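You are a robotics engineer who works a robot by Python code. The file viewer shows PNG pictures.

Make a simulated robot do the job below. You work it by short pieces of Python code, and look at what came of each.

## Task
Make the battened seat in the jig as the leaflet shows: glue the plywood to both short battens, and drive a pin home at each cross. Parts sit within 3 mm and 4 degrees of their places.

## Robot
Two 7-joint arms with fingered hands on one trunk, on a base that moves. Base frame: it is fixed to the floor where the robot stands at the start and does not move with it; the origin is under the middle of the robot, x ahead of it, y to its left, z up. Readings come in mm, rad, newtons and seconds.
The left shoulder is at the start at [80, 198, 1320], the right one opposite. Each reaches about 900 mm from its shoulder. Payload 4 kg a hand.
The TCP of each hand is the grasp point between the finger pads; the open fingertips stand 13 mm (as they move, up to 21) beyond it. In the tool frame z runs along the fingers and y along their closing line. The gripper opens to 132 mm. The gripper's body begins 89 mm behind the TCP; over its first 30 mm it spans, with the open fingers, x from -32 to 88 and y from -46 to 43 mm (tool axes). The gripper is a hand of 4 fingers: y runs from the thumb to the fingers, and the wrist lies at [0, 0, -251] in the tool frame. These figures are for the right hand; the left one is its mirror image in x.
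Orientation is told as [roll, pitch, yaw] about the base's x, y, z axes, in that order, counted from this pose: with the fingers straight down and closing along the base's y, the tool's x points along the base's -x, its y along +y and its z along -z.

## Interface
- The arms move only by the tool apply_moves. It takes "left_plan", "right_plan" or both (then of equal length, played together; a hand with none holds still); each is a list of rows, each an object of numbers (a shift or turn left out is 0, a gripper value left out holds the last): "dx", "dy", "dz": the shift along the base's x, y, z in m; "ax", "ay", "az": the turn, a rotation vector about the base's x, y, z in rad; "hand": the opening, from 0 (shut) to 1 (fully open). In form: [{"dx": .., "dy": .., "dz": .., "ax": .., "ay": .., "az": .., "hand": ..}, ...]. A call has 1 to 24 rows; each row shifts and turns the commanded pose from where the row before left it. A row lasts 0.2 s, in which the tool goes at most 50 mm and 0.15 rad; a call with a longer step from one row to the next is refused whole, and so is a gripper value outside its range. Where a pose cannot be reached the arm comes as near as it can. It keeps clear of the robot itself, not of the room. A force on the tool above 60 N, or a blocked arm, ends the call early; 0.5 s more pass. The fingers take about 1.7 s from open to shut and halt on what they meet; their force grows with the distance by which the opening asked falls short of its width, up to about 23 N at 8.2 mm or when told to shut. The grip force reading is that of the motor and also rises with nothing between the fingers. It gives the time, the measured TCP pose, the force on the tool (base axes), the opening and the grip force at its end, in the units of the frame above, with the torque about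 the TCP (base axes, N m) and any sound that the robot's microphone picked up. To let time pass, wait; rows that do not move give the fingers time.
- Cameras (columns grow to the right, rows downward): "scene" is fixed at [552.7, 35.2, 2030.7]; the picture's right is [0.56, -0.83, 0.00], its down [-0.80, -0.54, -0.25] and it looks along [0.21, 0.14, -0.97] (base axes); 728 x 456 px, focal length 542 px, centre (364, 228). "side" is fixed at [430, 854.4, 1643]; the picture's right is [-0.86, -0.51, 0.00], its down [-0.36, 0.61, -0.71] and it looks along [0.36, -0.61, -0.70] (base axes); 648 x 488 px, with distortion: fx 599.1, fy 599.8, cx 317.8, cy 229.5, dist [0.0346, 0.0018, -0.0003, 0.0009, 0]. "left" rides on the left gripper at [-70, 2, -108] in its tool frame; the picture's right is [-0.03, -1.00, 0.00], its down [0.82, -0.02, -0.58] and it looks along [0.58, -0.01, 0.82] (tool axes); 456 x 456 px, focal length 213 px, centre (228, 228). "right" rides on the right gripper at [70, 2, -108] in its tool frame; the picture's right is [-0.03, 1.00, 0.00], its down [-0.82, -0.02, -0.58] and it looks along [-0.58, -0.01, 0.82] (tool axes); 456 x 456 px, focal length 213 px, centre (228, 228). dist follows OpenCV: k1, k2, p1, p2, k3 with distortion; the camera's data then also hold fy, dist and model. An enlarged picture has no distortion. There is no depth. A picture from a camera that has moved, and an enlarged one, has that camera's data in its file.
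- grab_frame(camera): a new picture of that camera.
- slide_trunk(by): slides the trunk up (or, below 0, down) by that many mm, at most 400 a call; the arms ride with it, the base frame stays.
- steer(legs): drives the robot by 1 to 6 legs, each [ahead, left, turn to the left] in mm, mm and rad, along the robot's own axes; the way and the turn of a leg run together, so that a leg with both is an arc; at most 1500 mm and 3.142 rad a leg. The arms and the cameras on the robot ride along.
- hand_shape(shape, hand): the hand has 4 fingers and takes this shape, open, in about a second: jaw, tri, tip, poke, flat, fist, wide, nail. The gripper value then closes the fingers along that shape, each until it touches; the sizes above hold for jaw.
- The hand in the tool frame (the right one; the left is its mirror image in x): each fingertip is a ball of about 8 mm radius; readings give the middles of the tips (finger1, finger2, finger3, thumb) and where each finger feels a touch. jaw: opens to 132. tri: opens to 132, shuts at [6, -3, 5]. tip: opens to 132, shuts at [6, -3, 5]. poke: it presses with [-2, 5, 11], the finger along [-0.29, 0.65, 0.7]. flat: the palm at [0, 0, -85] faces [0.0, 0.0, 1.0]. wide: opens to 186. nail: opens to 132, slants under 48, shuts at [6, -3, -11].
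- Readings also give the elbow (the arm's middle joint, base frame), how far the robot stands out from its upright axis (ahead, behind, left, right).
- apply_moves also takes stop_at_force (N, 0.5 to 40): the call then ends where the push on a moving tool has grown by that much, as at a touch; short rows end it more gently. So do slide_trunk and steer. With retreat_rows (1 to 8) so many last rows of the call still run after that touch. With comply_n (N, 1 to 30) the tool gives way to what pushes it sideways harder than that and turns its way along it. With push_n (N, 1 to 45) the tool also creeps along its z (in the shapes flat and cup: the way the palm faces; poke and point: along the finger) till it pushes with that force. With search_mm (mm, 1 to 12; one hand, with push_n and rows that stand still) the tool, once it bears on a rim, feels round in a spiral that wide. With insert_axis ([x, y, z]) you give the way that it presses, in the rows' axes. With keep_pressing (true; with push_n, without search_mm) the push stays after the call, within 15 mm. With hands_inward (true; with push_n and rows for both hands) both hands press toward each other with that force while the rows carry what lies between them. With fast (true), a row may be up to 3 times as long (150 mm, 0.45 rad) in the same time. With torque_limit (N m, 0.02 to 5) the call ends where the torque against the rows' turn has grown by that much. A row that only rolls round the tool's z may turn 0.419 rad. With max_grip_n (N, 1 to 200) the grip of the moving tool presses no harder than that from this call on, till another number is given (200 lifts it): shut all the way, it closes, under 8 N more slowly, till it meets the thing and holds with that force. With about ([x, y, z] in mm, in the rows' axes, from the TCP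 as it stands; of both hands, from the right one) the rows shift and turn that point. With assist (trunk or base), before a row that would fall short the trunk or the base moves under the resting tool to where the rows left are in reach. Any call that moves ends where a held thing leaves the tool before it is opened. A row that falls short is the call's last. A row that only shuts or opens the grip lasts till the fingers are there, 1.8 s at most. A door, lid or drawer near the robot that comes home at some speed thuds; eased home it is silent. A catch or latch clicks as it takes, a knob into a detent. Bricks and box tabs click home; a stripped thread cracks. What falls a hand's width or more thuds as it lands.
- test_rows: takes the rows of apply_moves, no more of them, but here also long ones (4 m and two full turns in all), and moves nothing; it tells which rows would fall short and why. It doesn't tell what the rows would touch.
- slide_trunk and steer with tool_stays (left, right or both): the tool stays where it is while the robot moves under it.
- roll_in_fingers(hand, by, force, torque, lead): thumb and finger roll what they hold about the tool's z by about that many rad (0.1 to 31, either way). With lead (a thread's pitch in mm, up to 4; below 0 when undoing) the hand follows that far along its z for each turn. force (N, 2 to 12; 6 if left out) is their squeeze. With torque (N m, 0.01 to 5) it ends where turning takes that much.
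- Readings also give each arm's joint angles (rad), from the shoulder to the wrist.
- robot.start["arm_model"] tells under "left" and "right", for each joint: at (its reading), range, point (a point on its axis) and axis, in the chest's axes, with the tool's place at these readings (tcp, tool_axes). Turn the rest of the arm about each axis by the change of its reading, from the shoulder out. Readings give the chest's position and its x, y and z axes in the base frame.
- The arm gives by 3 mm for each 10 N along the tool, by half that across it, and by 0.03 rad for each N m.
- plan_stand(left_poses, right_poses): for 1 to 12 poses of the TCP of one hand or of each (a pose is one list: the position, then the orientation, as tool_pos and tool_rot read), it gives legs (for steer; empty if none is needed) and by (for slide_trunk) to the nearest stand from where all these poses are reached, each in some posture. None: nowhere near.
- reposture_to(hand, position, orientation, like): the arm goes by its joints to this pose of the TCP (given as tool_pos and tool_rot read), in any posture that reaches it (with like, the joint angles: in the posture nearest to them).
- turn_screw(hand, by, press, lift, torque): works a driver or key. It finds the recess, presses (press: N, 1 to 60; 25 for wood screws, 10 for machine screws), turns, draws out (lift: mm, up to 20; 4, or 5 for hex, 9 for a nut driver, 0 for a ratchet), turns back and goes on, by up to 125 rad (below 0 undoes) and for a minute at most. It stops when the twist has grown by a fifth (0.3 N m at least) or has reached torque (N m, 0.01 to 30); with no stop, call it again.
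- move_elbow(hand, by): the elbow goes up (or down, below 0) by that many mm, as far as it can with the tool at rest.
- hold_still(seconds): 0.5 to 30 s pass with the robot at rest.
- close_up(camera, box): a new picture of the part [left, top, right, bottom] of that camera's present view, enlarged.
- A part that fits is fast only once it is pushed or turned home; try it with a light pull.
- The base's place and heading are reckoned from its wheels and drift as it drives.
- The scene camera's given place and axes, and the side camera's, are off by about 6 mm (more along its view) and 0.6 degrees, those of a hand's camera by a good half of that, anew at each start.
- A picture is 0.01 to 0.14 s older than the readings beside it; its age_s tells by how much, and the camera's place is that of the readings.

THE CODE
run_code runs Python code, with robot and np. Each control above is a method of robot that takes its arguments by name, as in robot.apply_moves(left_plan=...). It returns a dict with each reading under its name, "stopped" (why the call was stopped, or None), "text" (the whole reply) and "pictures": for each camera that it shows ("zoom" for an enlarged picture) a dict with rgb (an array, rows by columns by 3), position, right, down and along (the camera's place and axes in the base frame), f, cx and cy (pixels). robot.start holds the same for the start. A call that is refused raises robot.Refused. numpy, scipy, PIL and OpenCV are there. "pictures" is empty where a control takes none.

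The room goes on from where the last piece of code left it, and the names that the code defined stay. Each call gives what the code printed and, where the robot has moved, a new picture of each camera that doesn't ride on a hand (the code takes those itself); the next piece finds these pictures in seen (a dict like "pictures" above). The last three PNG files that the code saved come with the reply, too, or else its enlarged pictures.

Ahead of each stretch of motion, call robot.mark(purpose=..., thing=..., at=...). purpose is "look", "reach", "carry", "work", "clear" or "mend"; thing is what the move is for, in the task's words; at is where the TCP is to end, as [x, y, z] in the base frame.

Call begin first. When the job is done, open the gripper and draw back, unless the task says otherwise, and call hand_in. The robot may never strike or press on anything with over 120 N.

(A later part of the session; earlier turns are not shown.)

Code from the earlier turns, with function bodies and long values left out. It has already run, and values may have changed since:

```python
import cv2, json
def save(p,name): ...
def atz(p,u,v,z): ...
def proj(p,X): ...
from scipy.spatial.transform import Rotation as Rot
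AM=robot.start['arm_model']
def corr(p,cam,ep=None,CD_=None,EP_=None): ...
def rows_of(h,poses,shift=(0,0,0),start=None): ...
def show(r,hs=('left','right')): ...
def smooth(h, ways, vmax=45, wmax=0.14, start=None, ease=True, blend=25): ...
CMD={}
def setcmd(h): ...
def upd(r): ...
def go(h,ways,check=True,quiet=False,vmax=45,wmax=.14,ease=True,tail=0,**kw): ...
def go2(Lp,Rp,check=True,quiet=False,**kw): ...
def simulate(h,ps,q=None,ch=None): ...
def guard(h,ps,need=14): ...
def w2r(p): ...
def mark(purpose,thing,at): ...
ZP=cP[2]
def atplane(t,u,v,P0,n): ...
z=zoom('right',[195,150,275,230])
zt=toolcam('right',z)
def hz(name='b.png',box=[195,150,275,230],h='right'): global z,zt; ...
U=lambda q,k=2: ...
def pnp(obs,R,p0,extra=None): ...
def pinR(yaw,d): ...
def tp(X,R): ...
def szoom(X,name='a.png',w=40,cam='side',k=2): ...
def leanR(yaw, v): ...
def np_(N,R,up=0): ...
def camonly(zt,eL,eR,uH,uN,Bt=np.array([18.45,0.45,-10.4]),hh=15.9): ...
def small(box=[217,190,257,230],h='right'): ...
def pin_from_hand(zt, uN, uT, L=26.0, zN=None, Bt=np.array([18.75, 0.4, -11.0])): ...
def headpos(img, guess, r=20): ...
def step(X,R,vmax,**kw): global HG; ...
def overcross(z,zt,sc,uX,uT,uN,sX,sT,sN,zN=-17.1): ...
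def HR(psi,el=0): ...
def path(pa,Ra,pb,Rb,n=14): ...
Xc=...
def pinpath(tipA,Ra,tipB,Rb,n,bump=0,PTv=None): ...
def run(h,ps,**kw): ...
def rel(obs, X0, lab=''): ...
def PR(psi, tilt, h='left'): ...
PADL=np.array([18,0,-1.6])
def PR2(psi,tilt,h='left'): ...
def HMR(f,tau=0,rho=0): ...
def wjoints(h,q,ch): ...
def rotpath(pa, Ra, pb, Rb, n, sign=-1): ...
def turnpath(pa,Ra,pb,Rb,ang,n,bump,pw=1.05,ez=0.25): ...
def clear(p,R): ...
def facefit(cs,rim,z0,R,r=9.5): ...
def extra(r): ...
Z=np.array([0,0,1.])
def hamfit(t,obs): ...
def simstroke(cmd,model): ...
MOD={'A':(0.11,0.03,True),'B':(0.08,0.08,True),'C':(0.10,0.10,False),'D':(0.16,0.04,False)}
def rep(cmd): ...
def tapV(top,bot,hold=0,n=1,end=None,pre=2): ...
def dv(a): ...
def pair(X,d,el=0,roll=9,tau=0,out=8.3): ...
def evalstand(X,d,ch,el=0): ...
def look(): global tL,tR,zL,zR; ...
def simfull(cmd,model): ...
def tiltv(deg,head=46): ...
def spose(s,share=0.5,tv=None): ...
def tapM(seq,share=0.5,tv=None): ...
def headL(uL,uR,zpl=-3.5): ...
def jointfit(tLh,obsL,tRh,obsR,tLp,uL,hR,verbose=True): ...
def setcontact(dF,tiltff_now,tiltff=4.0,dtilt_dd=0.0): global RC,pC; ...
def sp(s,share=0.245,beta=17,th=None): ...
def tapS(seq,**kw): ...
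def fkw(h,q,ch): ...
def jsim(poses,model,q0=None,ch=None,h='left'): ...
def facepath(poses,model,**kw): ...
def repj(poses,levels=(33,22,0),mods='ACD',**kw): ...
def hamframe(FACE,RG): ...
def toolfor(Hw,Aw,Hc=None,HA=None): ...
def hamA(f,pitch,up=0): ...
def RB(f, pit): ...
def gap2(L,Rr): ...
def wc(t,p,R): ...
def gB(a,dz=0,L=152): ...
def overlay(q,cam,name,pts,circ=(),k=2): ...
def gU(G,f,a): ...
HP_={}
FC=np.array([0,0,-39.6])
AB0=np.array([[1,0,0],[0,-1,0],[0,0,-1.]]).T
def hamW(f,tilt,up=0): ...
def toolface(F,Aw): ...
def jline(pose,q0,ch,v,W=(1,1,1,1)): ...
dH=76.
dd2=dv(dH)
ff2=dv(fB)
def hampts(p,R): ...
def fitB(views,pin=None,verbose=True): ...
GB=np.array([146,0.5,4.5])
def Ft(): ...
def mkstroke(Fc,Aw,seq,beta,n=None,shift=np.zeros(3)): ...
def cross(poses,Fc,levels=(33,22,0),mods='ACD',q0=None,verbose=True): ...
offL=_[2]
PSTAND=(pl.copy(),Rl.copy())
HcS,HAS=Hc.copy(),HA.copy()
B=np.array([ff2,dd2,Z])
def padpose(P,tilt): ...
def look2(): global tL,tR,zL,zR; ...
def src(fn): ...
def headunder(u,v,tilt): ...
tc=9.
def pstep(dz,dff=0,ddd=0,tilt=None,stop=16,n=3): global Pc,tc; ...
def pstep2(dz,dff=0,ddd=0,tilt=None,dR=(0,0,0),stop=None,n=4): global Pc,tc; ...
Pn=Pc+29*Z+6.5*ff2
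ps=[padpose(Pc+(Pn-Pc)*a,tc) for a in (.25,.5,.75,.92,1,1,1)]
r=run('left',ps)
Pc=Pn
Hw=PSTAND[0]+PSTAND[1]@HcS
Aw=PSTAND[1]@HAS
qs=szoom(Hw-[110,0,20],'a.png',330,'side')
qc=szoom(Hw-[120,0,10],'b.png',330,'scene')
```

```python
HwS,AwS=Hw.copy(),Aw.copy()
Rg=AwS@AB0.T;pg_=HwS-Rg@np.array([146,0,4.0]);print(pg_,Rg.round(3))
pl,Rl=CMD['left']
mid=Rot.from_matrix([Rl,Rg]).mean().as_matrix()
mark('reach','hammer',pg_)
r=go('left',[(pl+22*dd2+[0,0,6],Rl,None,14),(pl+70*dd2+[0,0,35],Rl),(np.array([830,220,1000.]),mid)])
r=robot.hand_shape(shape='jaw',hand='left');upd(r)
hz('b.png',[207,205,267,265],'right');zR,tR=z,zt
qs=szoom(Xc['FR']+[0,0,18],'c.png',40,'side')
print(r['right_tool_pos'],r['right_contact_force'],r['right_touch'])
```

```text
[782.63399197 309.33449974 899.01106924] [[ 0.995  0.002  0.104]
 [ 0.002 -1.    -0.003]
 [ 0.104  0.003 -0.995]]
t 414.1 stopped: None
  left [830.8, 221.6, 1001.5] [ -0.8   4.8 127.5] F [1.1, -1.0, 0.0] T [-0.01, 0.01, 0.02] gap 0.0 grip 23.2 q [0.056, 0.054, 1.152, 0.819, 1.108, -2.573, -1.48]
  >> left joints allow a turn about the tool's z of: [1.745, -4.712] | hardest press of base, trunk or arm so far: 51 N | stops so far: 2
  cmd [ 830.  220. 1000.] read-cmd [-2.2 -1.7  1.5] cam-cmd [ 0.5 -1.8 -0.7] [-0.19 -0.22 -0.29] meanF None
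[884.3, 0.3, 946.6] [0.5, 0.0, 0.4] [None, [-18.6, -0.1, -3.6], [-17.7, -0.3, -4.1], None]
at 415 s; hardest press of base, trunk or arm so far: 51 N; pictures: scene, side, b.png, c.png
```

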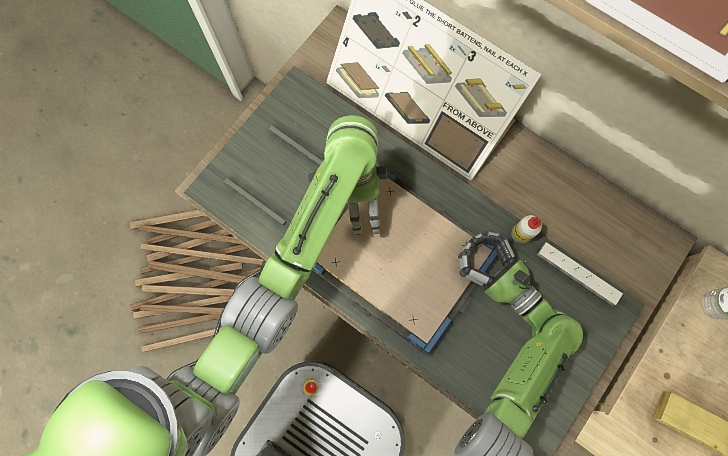

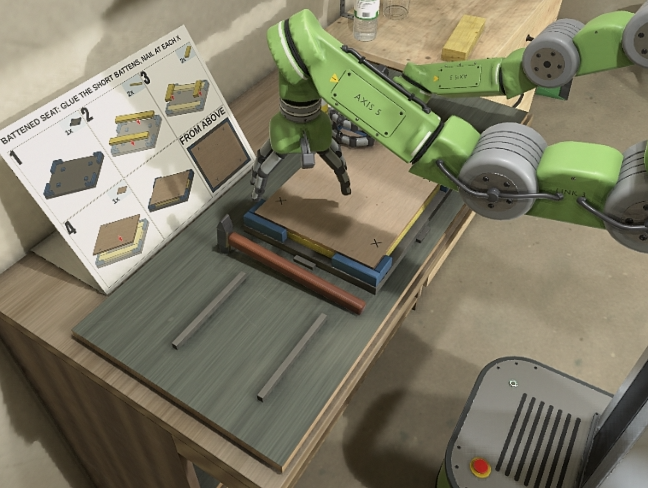

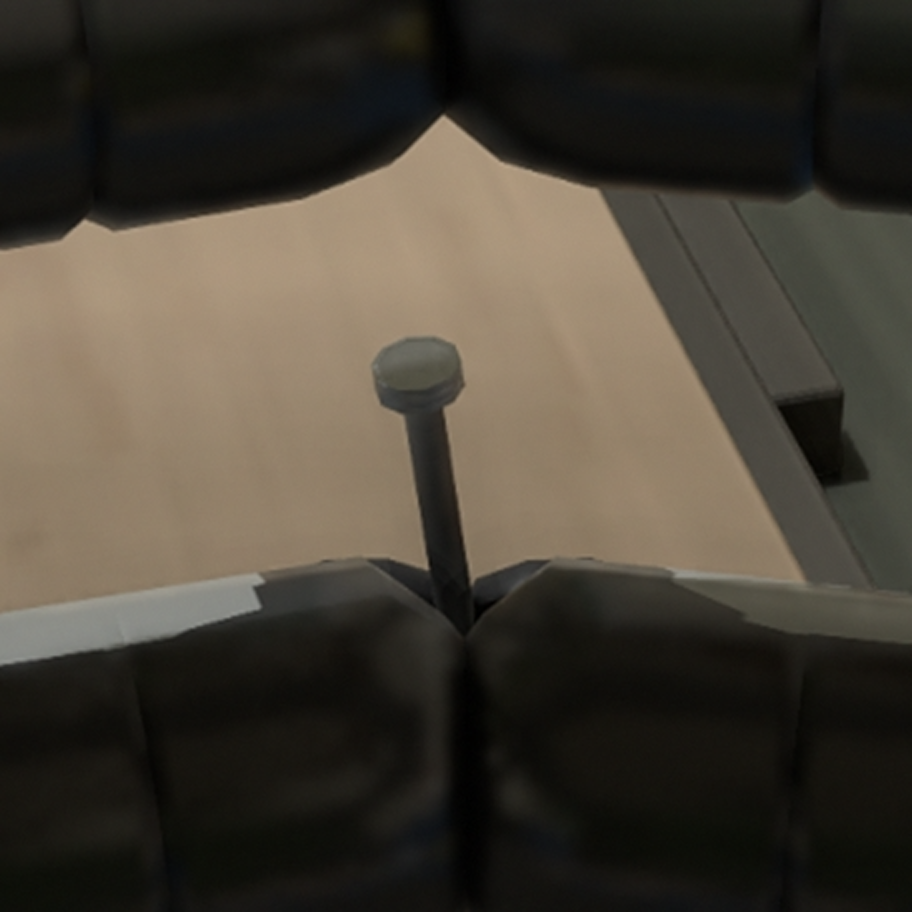

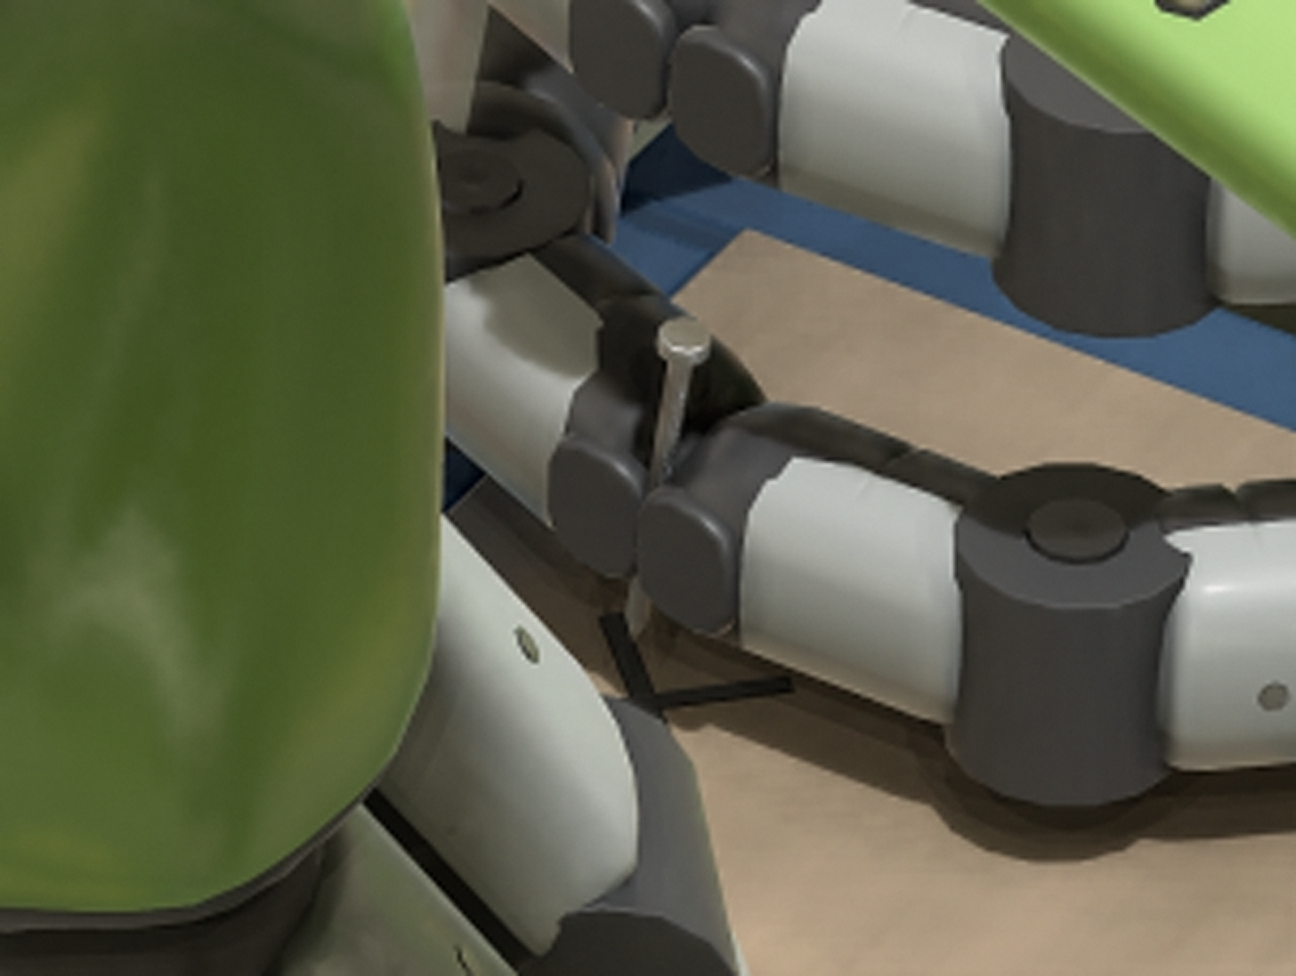

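```python
cS=corr(qs,'side');hd=atplane(tR,418/2,365/2,[0,0,-3.5],[0,0,1]);print('head',hd.round(1))
gap=946.6+hd[0]-26.2-ZP;print('gap',gap)
tipw=atz(cS,637/2,637/2,ZP+gap)-atz(cS,650/2,706/2,ZP);print('tip-cross',(B@tipw).round(1))
pr_,RR=CMD['right']
a=pr_-np.r_[tipw[:2],0];b=a-[0,0,gap+2.0];c=b+2.4*ff2
Rp=[((pr_+a)/2,RR),(a,RR),(a,RR),((a+b)/2,RR),(b,RR),(b,RR),(b,RR),((b+c)/2,RR),(c,RR),(c,RR)]
Lp=smooth('left',[(pg_+[0,0,62],Rg,0.28),(pg_+[0,0,22],Rg,0.28,20)],vmax=35,wmax=.12);print(len(Lp))
r=go2(Lp+[Lp[-1]]*2,Rp)
hz('b.png',[207,205,267,265],'right');zR,tR=z,zt
hz('a.png',[128,128,328,428],'left');zL,tL=z,zt
qs=szoom(Xc['FR']+[0,0,18],'c.png',40,'side')
```

```text
head [-3.6 -1.  -3.5]
gap 3.337200835113663
tip-cross [ 2.8 -1.6  3.3]
11
t 418.1 stopped: None
  left [782.4, 310.0, 924.3] [  0.2   6.2 179.8] F [-0.6, 0.3, -0.7] T [-0.01, 0.02, 0.0] gap 37.6 grip 0.1 q [0.243, -0.216, 1.159, 0.949, 0.829, -2.236, -1.016]
  right [884.9, 1.7, 943.6] [130.3  89.6  26.3] F [-1.4, -0.8, 3.9] T [-0.03, 0.09, 0.01] gap 0.0 grip 4.9 q [0.119, 0.424, 0.375, 0.342, 2.169, -1.747, 0.099]
  >> left joints allow a turn about the tool's z of: [2.269, -4.189] | right joints allow a turn about the tool's z of: [2.967, -3.142] | hardest press of base, trunk or arm so far: 51 N | stops so far: 2
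   left read-cmd [-3.4 -2.7  3.3] meanF [0.2, -0.06, -0.4] touch None
   right read-cmd [ 1.5 -1.   3. ] meanF [-1.22, -0.45, 3.57] touch [None, [-18.8, 0.7, -5.4], [-18.4, 0.2, -4.7], None]
at 418 s; hardest press of base, trunk or arm so far: 51 N; pictures: scene, side, b.png, a.png, c.png
```

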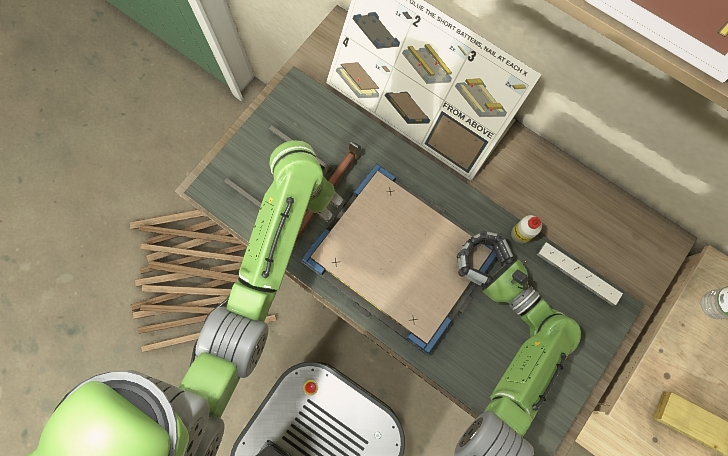

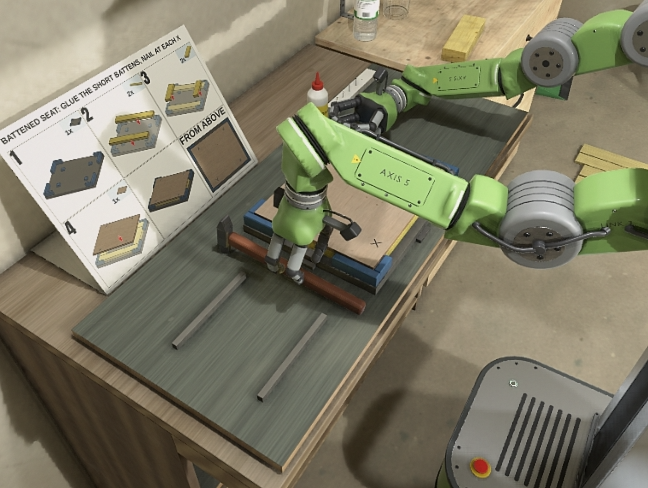

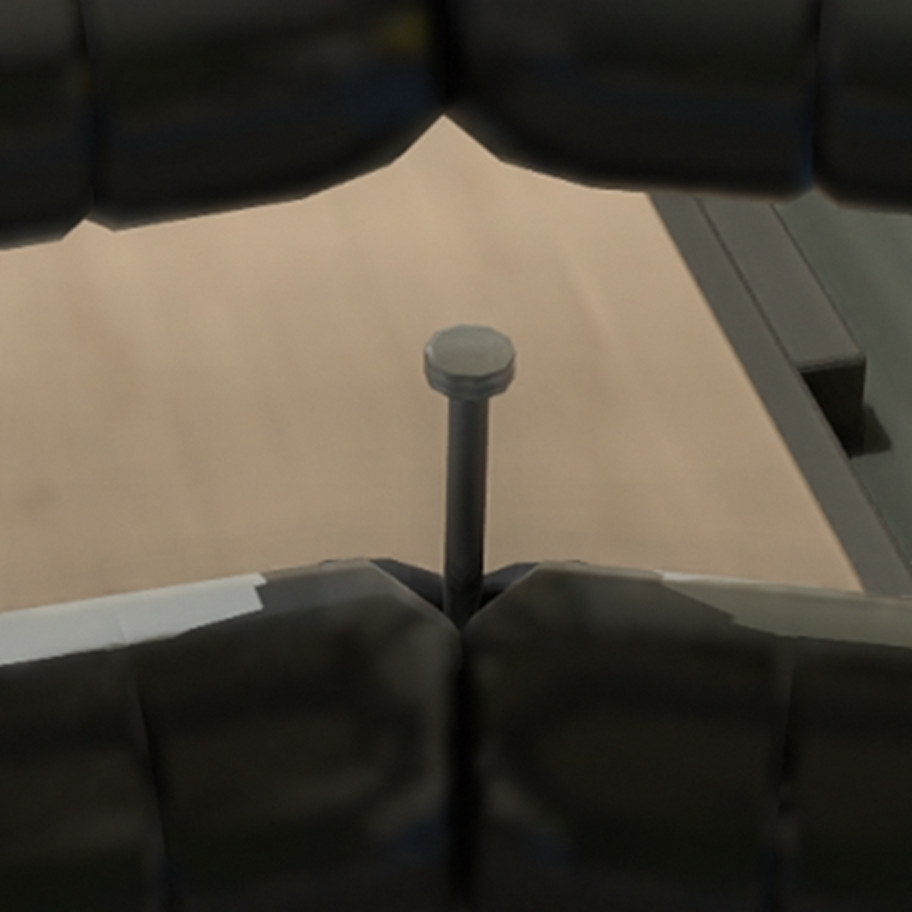

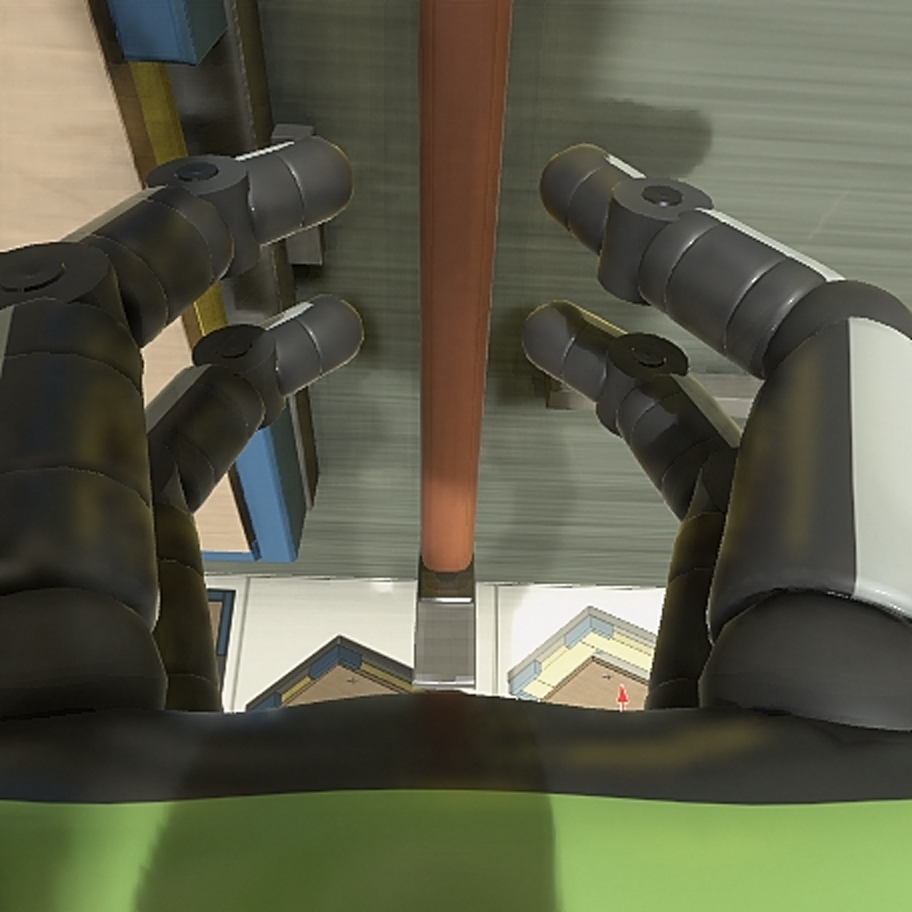

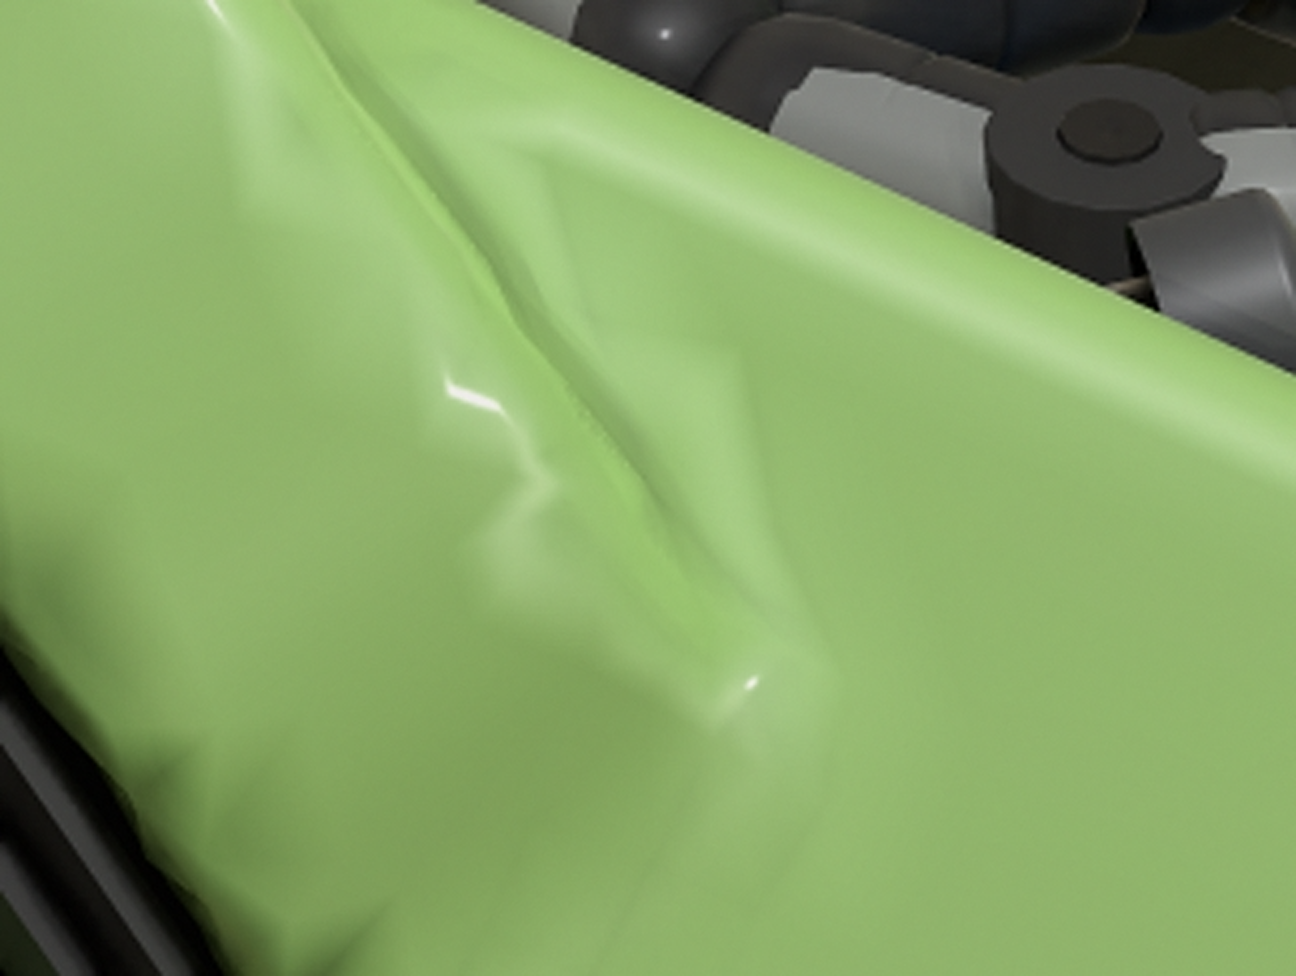

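```python
tg=pg_+[0,1.2,-1.0]
mark('reach','hammer',tg)
r=go('left',[(tg,Rg,0.22)],vmax=11,tail=1)
r=robot.apply_moves(left_plan=[{'hand':0.0},{},{}],max_grip_n=200);upd(r);show(r,('left',));print(r['left_fingertips'],r.get('left_touch'),r.get('left_mean force'))
hz('a.png',[168,158,288,378],'left');zL,tL=z,zt
qs=szoom(HwS-[70,0,10],'b.png',130,'side')
```

```text
t 419.4 stopped: None
  left [781.9, 311.8, 899.6] [  0.2   6.2 179.8] F [-0.6, 0.1, -0.2] T [-0.01, -0.01, -0.01] gap 28.0 grip 0.0 q [0.246, -0.204, 1.093, 0.955, 0.782, -2.157, -1.07]
  >> left joints allow a turn about the tool's z of: [2.094, -4.189] | hardest press of base, trunk or arm so far: 51 N | stops so far: 2
  cmd [782.6 310.5 898. ] read-cmd [-3.9 -2.1  1.6] cam-cmd [-0.8 -2.1  0.7] [ 0.08 -0.17 -0.18] meanF None
t 420.9 stopped: None
  left [782.0, 311.7, 899.4] [  0.2   6.2 179.8] F [1.3, -0.3, 0.3] T [0.0, 0.0, -0.01] gap 12.9 grip 22.3 q [0.246, -0.204, 1.091, 0.955, 0.782, -2.157, -1.07]
  >> left joints allow a turn about the tool's z of: [2.094, -4.189] | hardest press of base, trunk or arm so far: 51 N | stops so far: 2
[[-18.2, 14.9, 3.2], [17.9, 14.0, 4.7], [17.7, -12.9, 4.7], [-17.7, -12.2, 4.5]] [[-19.2, 9.5, 4.5], [18.0, 8.9, 4.4], [19.4, -8.9, 5.7], [-17.8, -7.1, 4.5]] [-0.21, -0.05, -0.05]
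at 421 s; hardest press of base, trunk or arm so far: 51 N; pictures: scene, side, a.png, b.png
```

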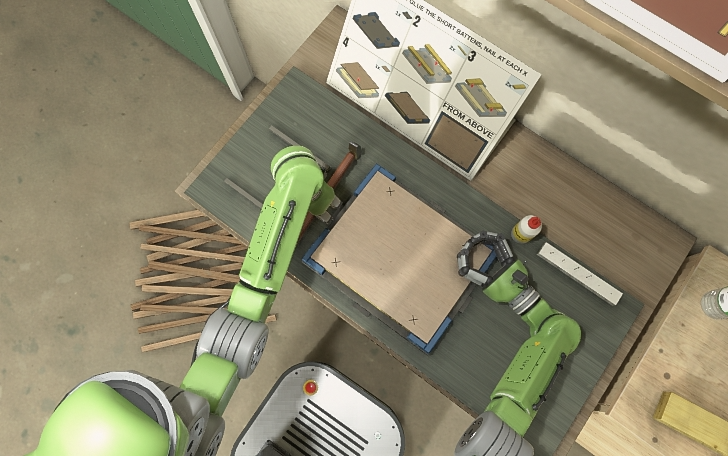

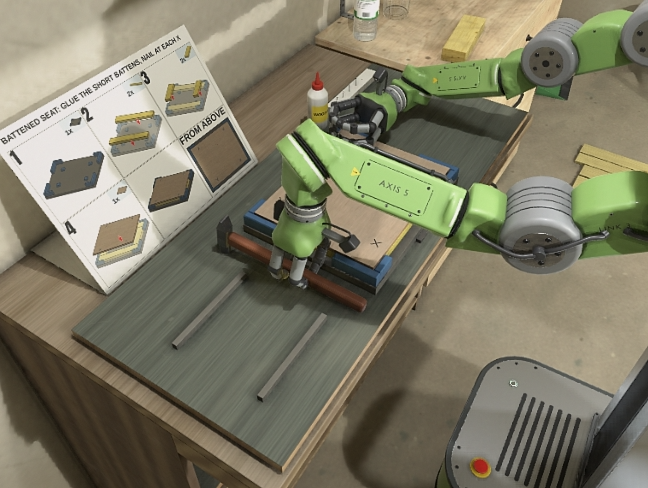

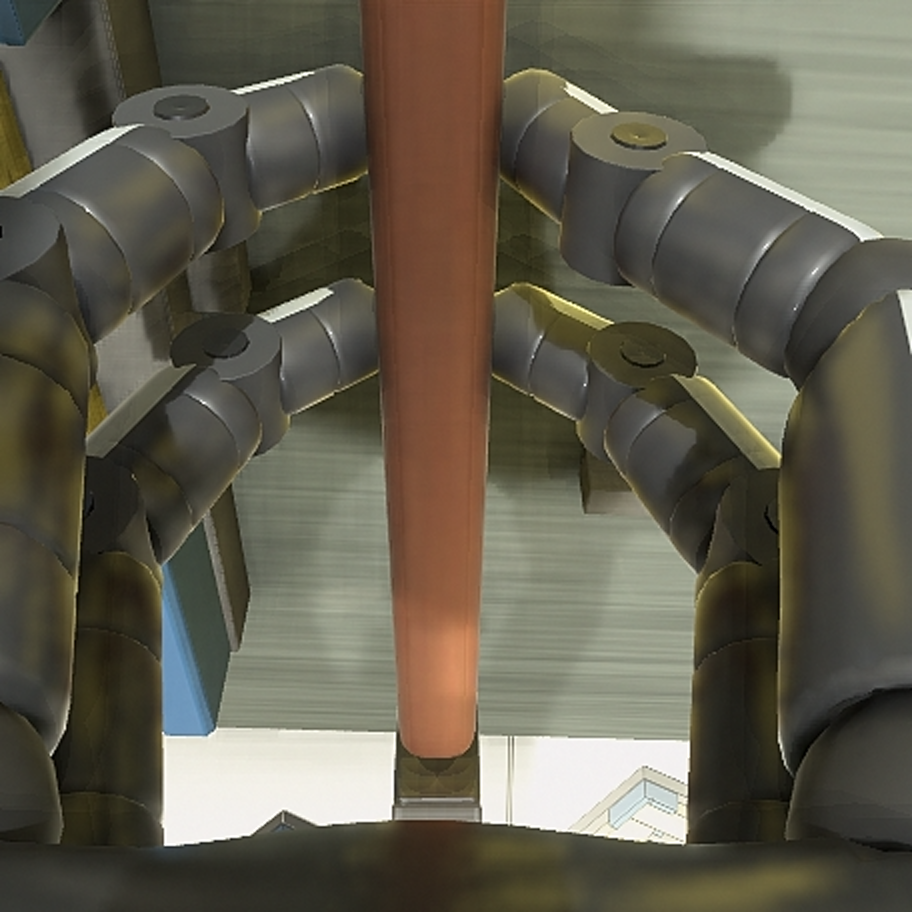

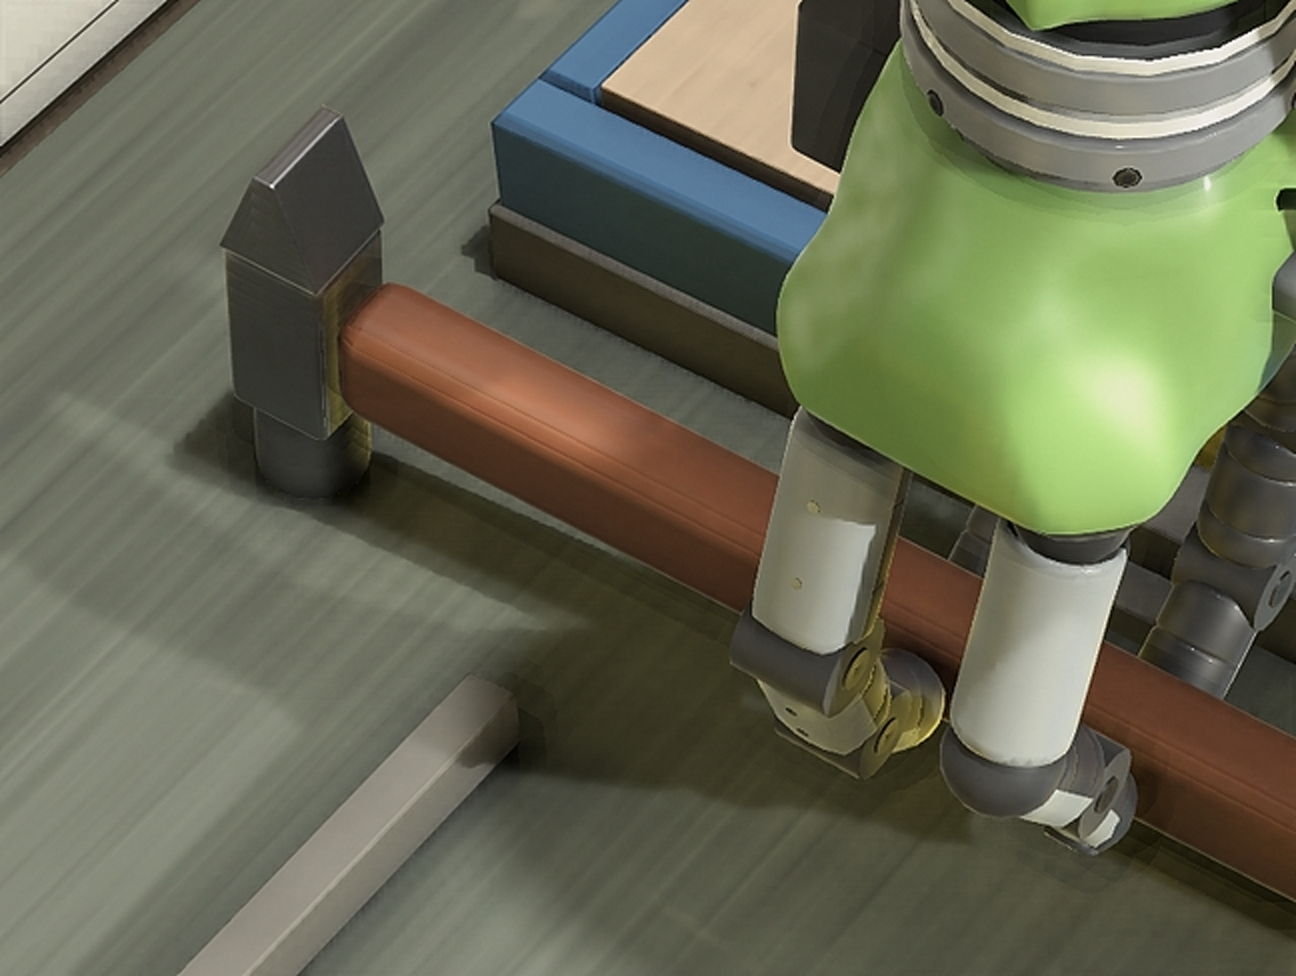

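```python
Hc,HA,offL,_=fitB([('side',qs,dict(tol=(255,177),thl=(272,188),tor=(325,106),thr=(342,116),bol=(220,245),bhl=(317,292),bhr=(384,221)))])
print(Hc,HA.round(3))
pr_,RR=CMD['right']
Fh=Xc['FR']+[0,0,26.2]
AwC=hamW(dH-180,0,-11)
hov=toolface(Fh+22*dd2+[0,0,8],AwC);print(hov[0],hov[1].round(2))
pl,Rl=CMD['left']
ways=[(pl+[0,0,45],Rl,None,25),toolface(np.array([935,235,975.]),hamW(-35,0,-8))+(None,),toolface(Fh+90*dd2+[0,0,35],hamW(-92,0,-10))+(None,),hov+(None,22)]
ps=smooth('left',ways);print(len(ps))
for p,R,_ in ps: print((p+R@Ft()).round(),(p+R@(Hc-267*HA[:,0])).round(),p.round())
Q,E,M=simulate('left',ps);print(Q[-1].round(2),E.max().round(1),M.min().round())
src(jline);print(AM['left']['lo'],AM['left']['hi'])
```

```text
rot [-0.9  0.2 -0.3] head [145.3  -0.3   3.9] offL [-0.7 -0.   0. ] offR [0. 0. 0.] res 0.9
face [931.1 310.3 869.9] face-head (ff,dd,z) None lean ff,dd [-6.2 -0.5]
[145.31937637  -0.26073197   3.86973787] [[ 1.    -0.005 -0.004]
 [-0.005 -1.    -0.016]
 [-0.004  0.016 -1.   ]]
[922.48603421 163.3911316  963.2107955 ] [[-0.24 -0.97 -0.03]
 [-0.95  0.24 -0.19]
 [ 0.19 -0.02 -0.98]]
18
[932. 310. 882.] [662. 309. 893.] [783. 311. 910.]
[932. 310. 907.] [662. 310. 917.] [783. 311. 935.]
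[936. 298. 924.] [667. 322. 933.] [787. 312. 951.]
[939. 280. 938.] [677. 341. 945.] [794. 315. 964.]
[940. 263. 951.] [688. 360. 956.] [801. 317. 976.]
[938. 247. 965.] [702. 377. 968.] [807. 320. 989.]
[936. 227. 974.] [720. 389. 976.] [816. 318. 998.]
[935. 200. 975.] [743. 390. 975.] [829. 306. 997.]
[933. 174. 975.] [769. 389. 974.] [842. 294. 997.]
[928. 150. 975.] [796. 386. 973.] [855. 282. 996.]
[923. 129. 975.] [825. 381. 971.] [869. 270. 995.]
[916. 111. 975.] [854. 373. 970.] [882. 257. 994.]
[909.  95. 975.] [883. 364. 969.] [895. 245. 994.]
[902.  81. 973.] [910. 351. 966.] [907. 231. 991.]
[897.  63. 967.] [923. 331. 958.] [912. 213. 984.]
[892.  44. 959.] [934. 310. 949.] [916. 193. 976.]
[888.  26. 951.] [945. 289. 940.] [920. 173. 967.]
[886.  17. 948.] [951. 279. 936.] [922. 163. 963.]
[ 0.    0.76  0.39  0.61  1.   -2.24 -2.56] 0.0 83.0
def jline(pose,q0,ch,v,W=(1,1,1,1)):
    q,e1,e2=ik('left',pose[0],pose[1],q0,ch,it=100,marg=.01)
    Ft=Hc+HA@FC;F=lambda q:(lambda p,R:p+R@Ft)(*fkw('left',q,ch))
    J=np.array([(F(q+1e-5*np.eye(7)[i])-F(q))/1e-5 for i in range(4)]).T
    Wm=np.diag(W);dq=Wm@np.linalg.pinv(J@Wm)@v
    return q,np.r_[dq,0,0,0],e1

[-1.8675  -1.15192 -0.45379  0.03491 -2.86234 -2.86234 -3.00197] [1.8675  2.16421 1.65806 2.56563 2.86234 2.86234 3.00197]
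at 421 s; hardest press of base, trunk or arm so far: 51 N; pictures: none, as the robot has not moved
```

```python
mark('carry','hammer',hov[0])
r=go('left',ways,tail=2)
print(r['right_tool_pos'],r['right_contact_force'])
hz('b.png',[197,165,277,265],'right');zR,tR=z,zt
hz('a.png',[196,300,256,370],'left');zL,tL=z,zt
qs=szoom(Fh+15*dd2+[0,0,25],'c.png',80,'side')
```

```text
t 425.3 stopped: None
  left [922.9, 165.8, 964.2] [-1.  10.8 75.5] F [-0.1, 0.9, -1.8] T [0.29, -0.05, 0.03] gap 13.1 grip 23.1 q [0.002, 0.702, 0.473, 0.606, 1.012, -2.269, -2.539]
  >> left joints allow a turn about the tool's z of: [0.524, -5.76] | hardest press of base, trunk or arm so far: 51 N | stops so far: 2
  cmd [922.5 163.4 963.2] read-cmd [-2.5 -0.7  1. ] cam-cmd [-1.7 -1.6  0.5] [ 0.08  0.07 -0.07] meanF [0.06, -0.32, -2.73]
[885.5, 2.6, 941.8] [-1.2, 2.0, 5.1]
at 425 s; hardest press of base, trunk or arm so far: 51 N; pictures: scene, side, b.png, a.png, c.png
```

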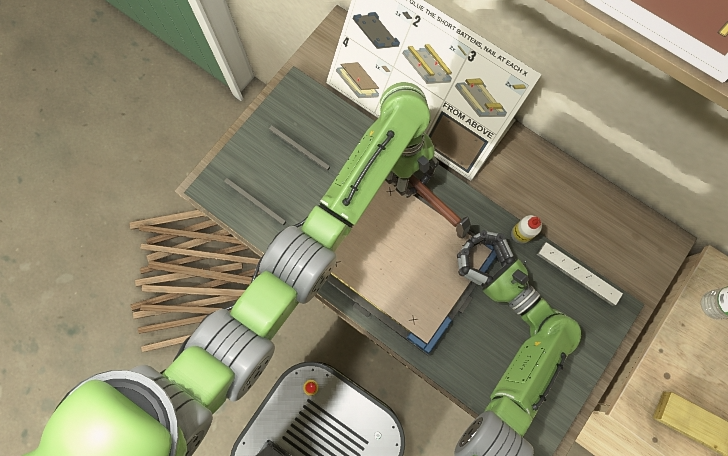

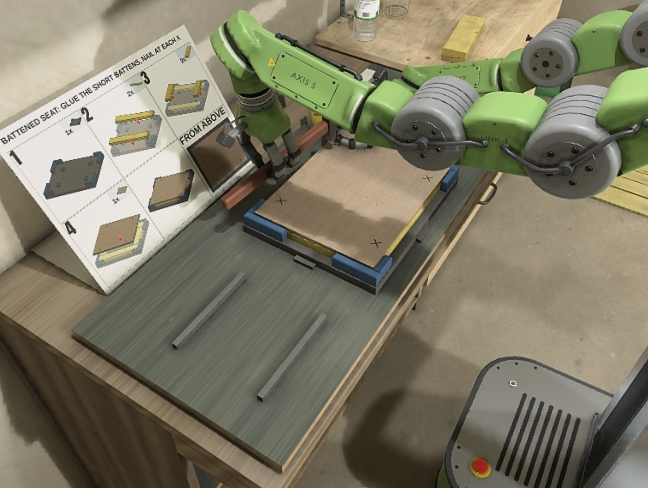

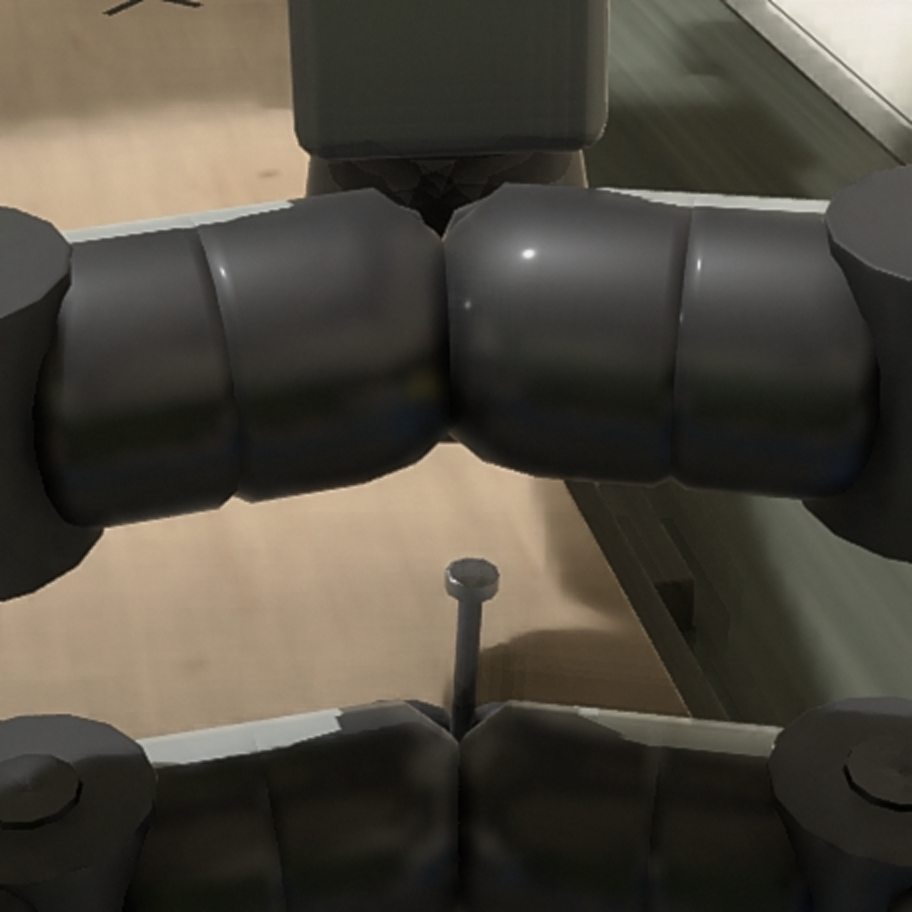

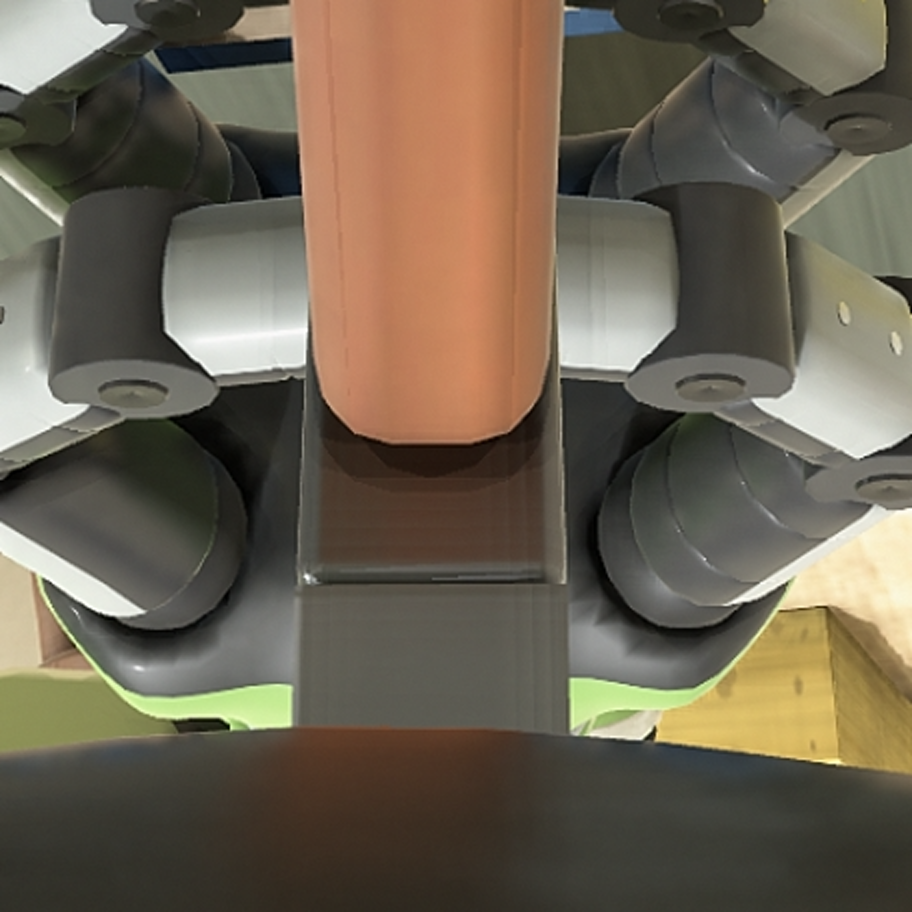

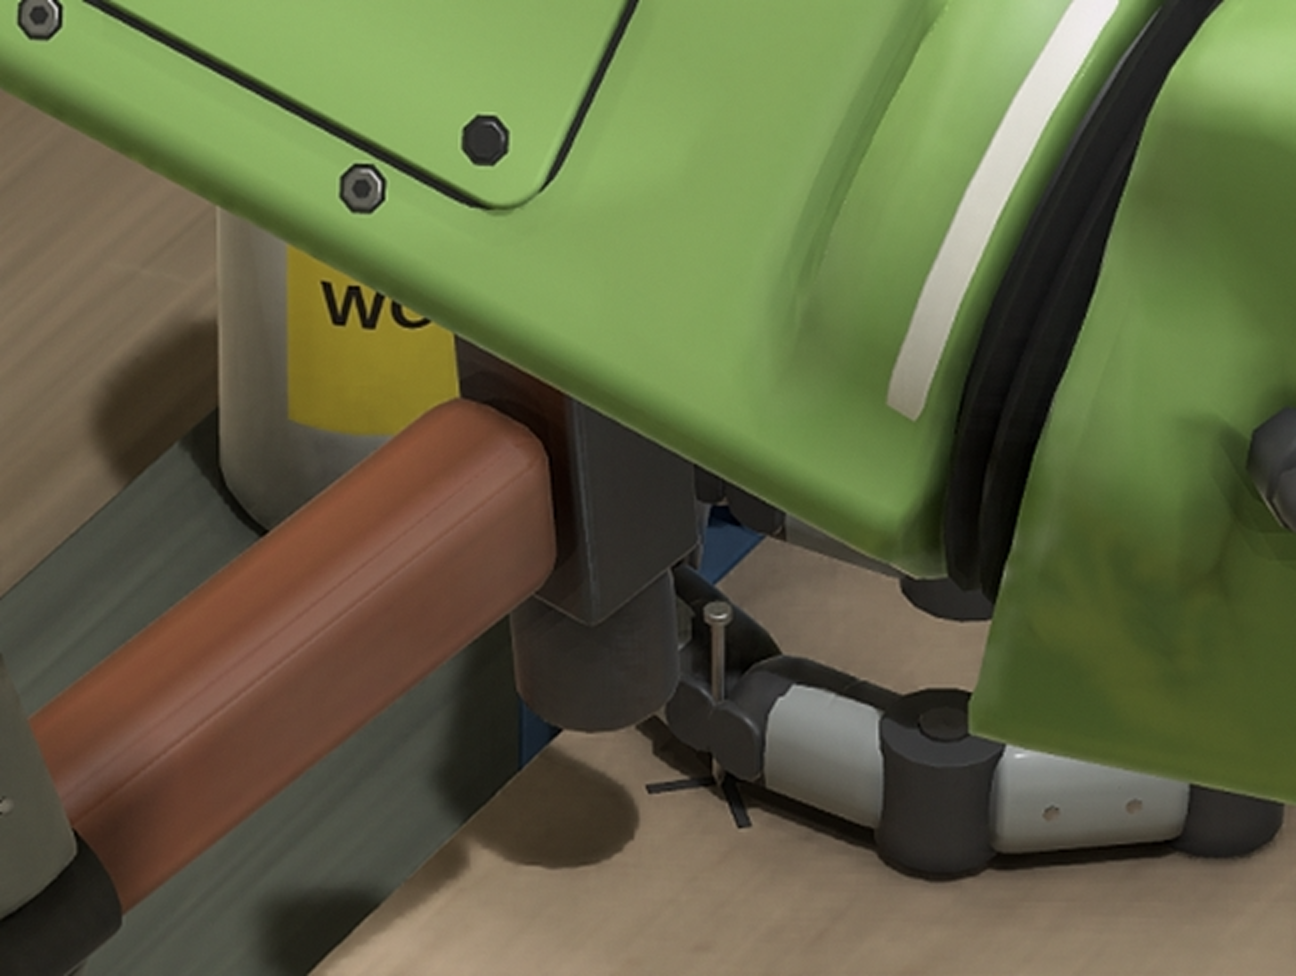

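```python
for a,sx in(('h',-1),('o',1)):
    for b,sy in(('l',1),('r',-1)): HP_['s'+a+b]=np.array([9.5*sx,9.3*sy,-19.8])
hd=atplane(tR,472/2,573/2,[0,0,-3.5],[0,0,1]);print('head',hd.round(1))
for zz in (8,10,12,14,16): 
    a=atplane(tR,298/2,152/2,[0,0,zz],[0,0,1]);b=atplane(tR,603/2,148/2,[0,0,zz],[0,0,1]);print(zz,a.round(1),b.round(1),(b-a)[1].round(1),'face edge',atplane(tR,447/2,443/2,[0,0,zz-3.6],[0,0,1]).round(1))
_=fitB([('left',tL,dict(bhr=(300,585),bhl=(567,584))),('side',qs,dict(shr=(593,625),sor=(700,548))),('right',tR,dict(sor=(298,152),sol=(603,148)))],pin=(hd,qs,(717,610)))
```

```text
head [-2.8  1.4 -3.5]
8 [21.3 -8.8  8. ] [21.  10.1  8. ] 18.9 face edge [2.2 0.1 4.4]
10 [20.5 -8.9 10. ] [20.1 10.3 10. ] 19.2 face edge [1.  0.2 6.4]
12 [19.6 -9.  12. ] [19.3 10.5 12. ] 19.5 face edge [-0.3  0.2  8.4]
14 [18.8 -9.1 14. ] [18.4 10.7 14. ] 19.9 face edge [-1.5  0.3 10.4]
16 [18.  -9.2 16. ] [17.6 11.  16. ] 20.2 face edge [-2.7  0.3 12.4]
rot [-0.9 -2.3 -0.9] head [145.7  -2.2   9.3] offL [-1.7 -0.2 -1.9] offR [0.4 0.1 0.8] res 2.1
face [885.9  16.5 940.2] face-head (ff,dd,z) [-0.9 21.1  1.6] lean ff,dd [-0.1  8.5]
at 425 s; hardest press of base, trunk or arm so far: 51 N; pictures: none, as the robot has not moved
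```

```python
Hc,HA,offL=_[0],_[1],_[2]
def sim2(cmd,model,wn=37.,zeta=0.6,full=False):
    dt=0.001;aims=[]
    for a,b in zip(cmd[:-1],cmd[1:]): aims+=[(a+b)/2,b]
    aims+=[cmd[-1]]*6
    t1,t2,interp=model
    x=y=f=cmd[0];vf=0;prev=cmd[0];out=[]
    for a in aims:
        for i in range(100):
            u=prev+(a-prev)*(i+1)/100 if interp else a
            x+=(u-x)*dt/t1;vy=(x-y)/t2;y+=vy*dt
            vf+=dt*(wn*wn*(y-f)+2*zeta*wn*(vy-vf));f+=vf*dt;out.append((y,f,vf))
        prev=a
    o=np.array(out)
    if full: return o
    k=np.argmax(o[:,1]<=0) if o[:,1].min()<=0 else None
    return (o[:k,1].max() if k else o[:,1].max()),o[:,0].min(),(0 if k is None else -o[k,2]/1000)
def rep2(cmd): print(cmd,' '.join('%s top %.0f bot %.0f v %.2f |'%((k,)+sim2(cmd,m)) for k,m in MOD.items()))
for c in ([26,-50,60,26],[26,-60,80,26],[26,-70,78,26],[26,-90,58,26],[26,-120,28,26],[3,50,-60,70,26],[3,60,-80,68,26],[3,70,-78,70,26],[40,-70,78,40],[50,-70,78,50],[60,-88,60,60]): rep2(c)
```

```text
[26, -50, 60, 26] A top 26 bot -20 v 0.29 | B top 26 bot -18 v 0.28 | C top 26 bot -13 v 0.27 | D top 26 bot -13 v 0.28 |
[26, -60, 80, 26] A top 26 bot -26 v 0.32 | B top 26 bot -23 v 0.31 | C top 26 bot -18 v 0.30 | D top 26 bot -18 v 0.30 |
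[26, -70, 78, 26] A top 26 bot -32 v 0.35 | B top 26 bot -29 v 0.33 | C top 26 bot -23 v 0.32 | D top 26 bot -24 v 0.32 |
[26, -90, 58, 26] A top 26 bot -46 v 0.39 | B top 26 bot -43 v 0.37 | C top 26 bot -36 v 0.35 | D top 26 bot -35 v 0.33 |
[26, -120, 28, 26] A top 26 bot -68 v 0.46 | B top 26 bot -64 v 0.43 | C top 26 bot -57 v 0.37 | D top 26 bot -54 v 0.35 |
[3, 50, -60, 70, 26] A top 32 bot -21 v 0.40 | B top 30 bot -18 v 0.38 | C top 28 bot -13 v 0.34 | D top 28 bot -14 v 0.35 |
[3, 60, -80, 68, 26] A top 38 bot -32 v 0.50 | B top 35 bot -28 v 0.48 | C top 33 bot -22 v 0.43 | D top 34 bot -22 v 0.45 |
[3, 70, -78, 70, 26] A top 45 bot -28 v 0.54 | B top 42 bot -24 v 0.50 | C top 38 bot -18 v 0.45 | D top 39 bot -18 v 0.47 |
[40, -70, 78, 40] A top 40 bot -28 v 0.43 | B top 40 bot -25 v 0.41 | C top 40 bot -18 v 0.39 | D top 40 bot -18 v 0.40 |
[50, -70, 78, 50] A top 50 bot -25 v 0.48 | B top 50 bot -22 v 0.46 | C top 50 bot -14 v 0.42 | D top 50 bot -14 v 0.43 |
[60, -88, 60, 60] A top 60 bot -36 v 0.59 | B top 60 bot -32 v 0.57 | C top 60 bot -24 v 0.53 | D top 60 bot -22 v 0.54 |
at 425 s; hardest press of base, trunk or arm so far: 51 N; pictures: none, as the robot has not moved
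```

```python
pl,Rl=CMD['left'];pr_,RR=CMD['right']
Fnow=pl+Rl@Ft();Fc=Fnow+(np.array([-0.8,7.0,-1.2])-np.array([-0.9,21.1,1.6]))@B
AwC=hamW(dH-180,0,-13)
sl=Z+np.tan(np.radians(13.5))*dd2
tgL=toolface(Fc+10.5*sl+1.5*dd2,AwC);print(tgL[0],(tgL[0]+tgL[1]@(Hc-267*HA[:,0])).round())
mark('carry','hammer',tgL[0])
a=pr_+[0,0,8.1]
Rp=[(pr_+(a-pr_)*k,RR) for k in (.4,.8,1,1)]
Lp=[w[:2] for w in smooth('left',[toolface(Fc+12*sl+10*dd2,AwC),tgL],vmax=7)]
r=go2(Lp+[Lp[-1]]*3,Rp)
def lookR(box=[207,195,267,265]):
    global zR,tR
    hz('b.png',box,'right');zR,tR=z,zt
    save(np.clip((U(zR)/255.)**0.7*255*1.15,0,255).astype(np.uint8),'b.png')
lookR()
qs=szoom(Fh+5*dd2+[0,0,0],'c.png',45,'side')
```

```text
[922.02896244 154.35046998 958.98756042] [950. 268. 928.]
t 427.4 stopped: None
  left [922.6, 156.6, 961.0] [-1.1 15.4 74.9] F [0.3, 0.3, -2.8] T [0.28, -0.07, 0.02] gap 13.0 grip 23.3 q [0.017, 0.724, 0.445, 0.574, 1.075, -2.244, -2.569]
  right [883.0, 1.4, 948.7] [132.1  89.6  28. ] F [0.0, 0.0, 0.7] T [0.0, 0.04, 0.01] gap 0.0 grip 5.3 q [0.12, 0.367, 0.44, 0.377, 2.164, -1.747, 0.138]
  >> left joints allow a turn about the tool's z of: [0.524, -5.76] | right joints allow a turn about the tool's z of: [2.967, -3.142] | hardest press of base, trunk or arm so far: 51 N | stops so far: 2
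   left read-cmd [-2.3 -0.9  2. ] meanF [-0.01, 0.08, -2.71] touch [[-18.8, 9.1, 3.8], [18.2, 9.2, 5.4], [18.9, -9.2, 5.4], [-18.2, -8.4, 5.5]]
   right read-cmd [-0.4 -1.3  0. ] meanF [-0.13, 0.08, -0.02] touch [None, [-18.0, -0.3, -4.8], [-19.0, 0.1, -5.0], None]
at 427 s; hardest press of base, trunk or arm so far: 51 N; pictures: scene, side, b.png, c.png
```

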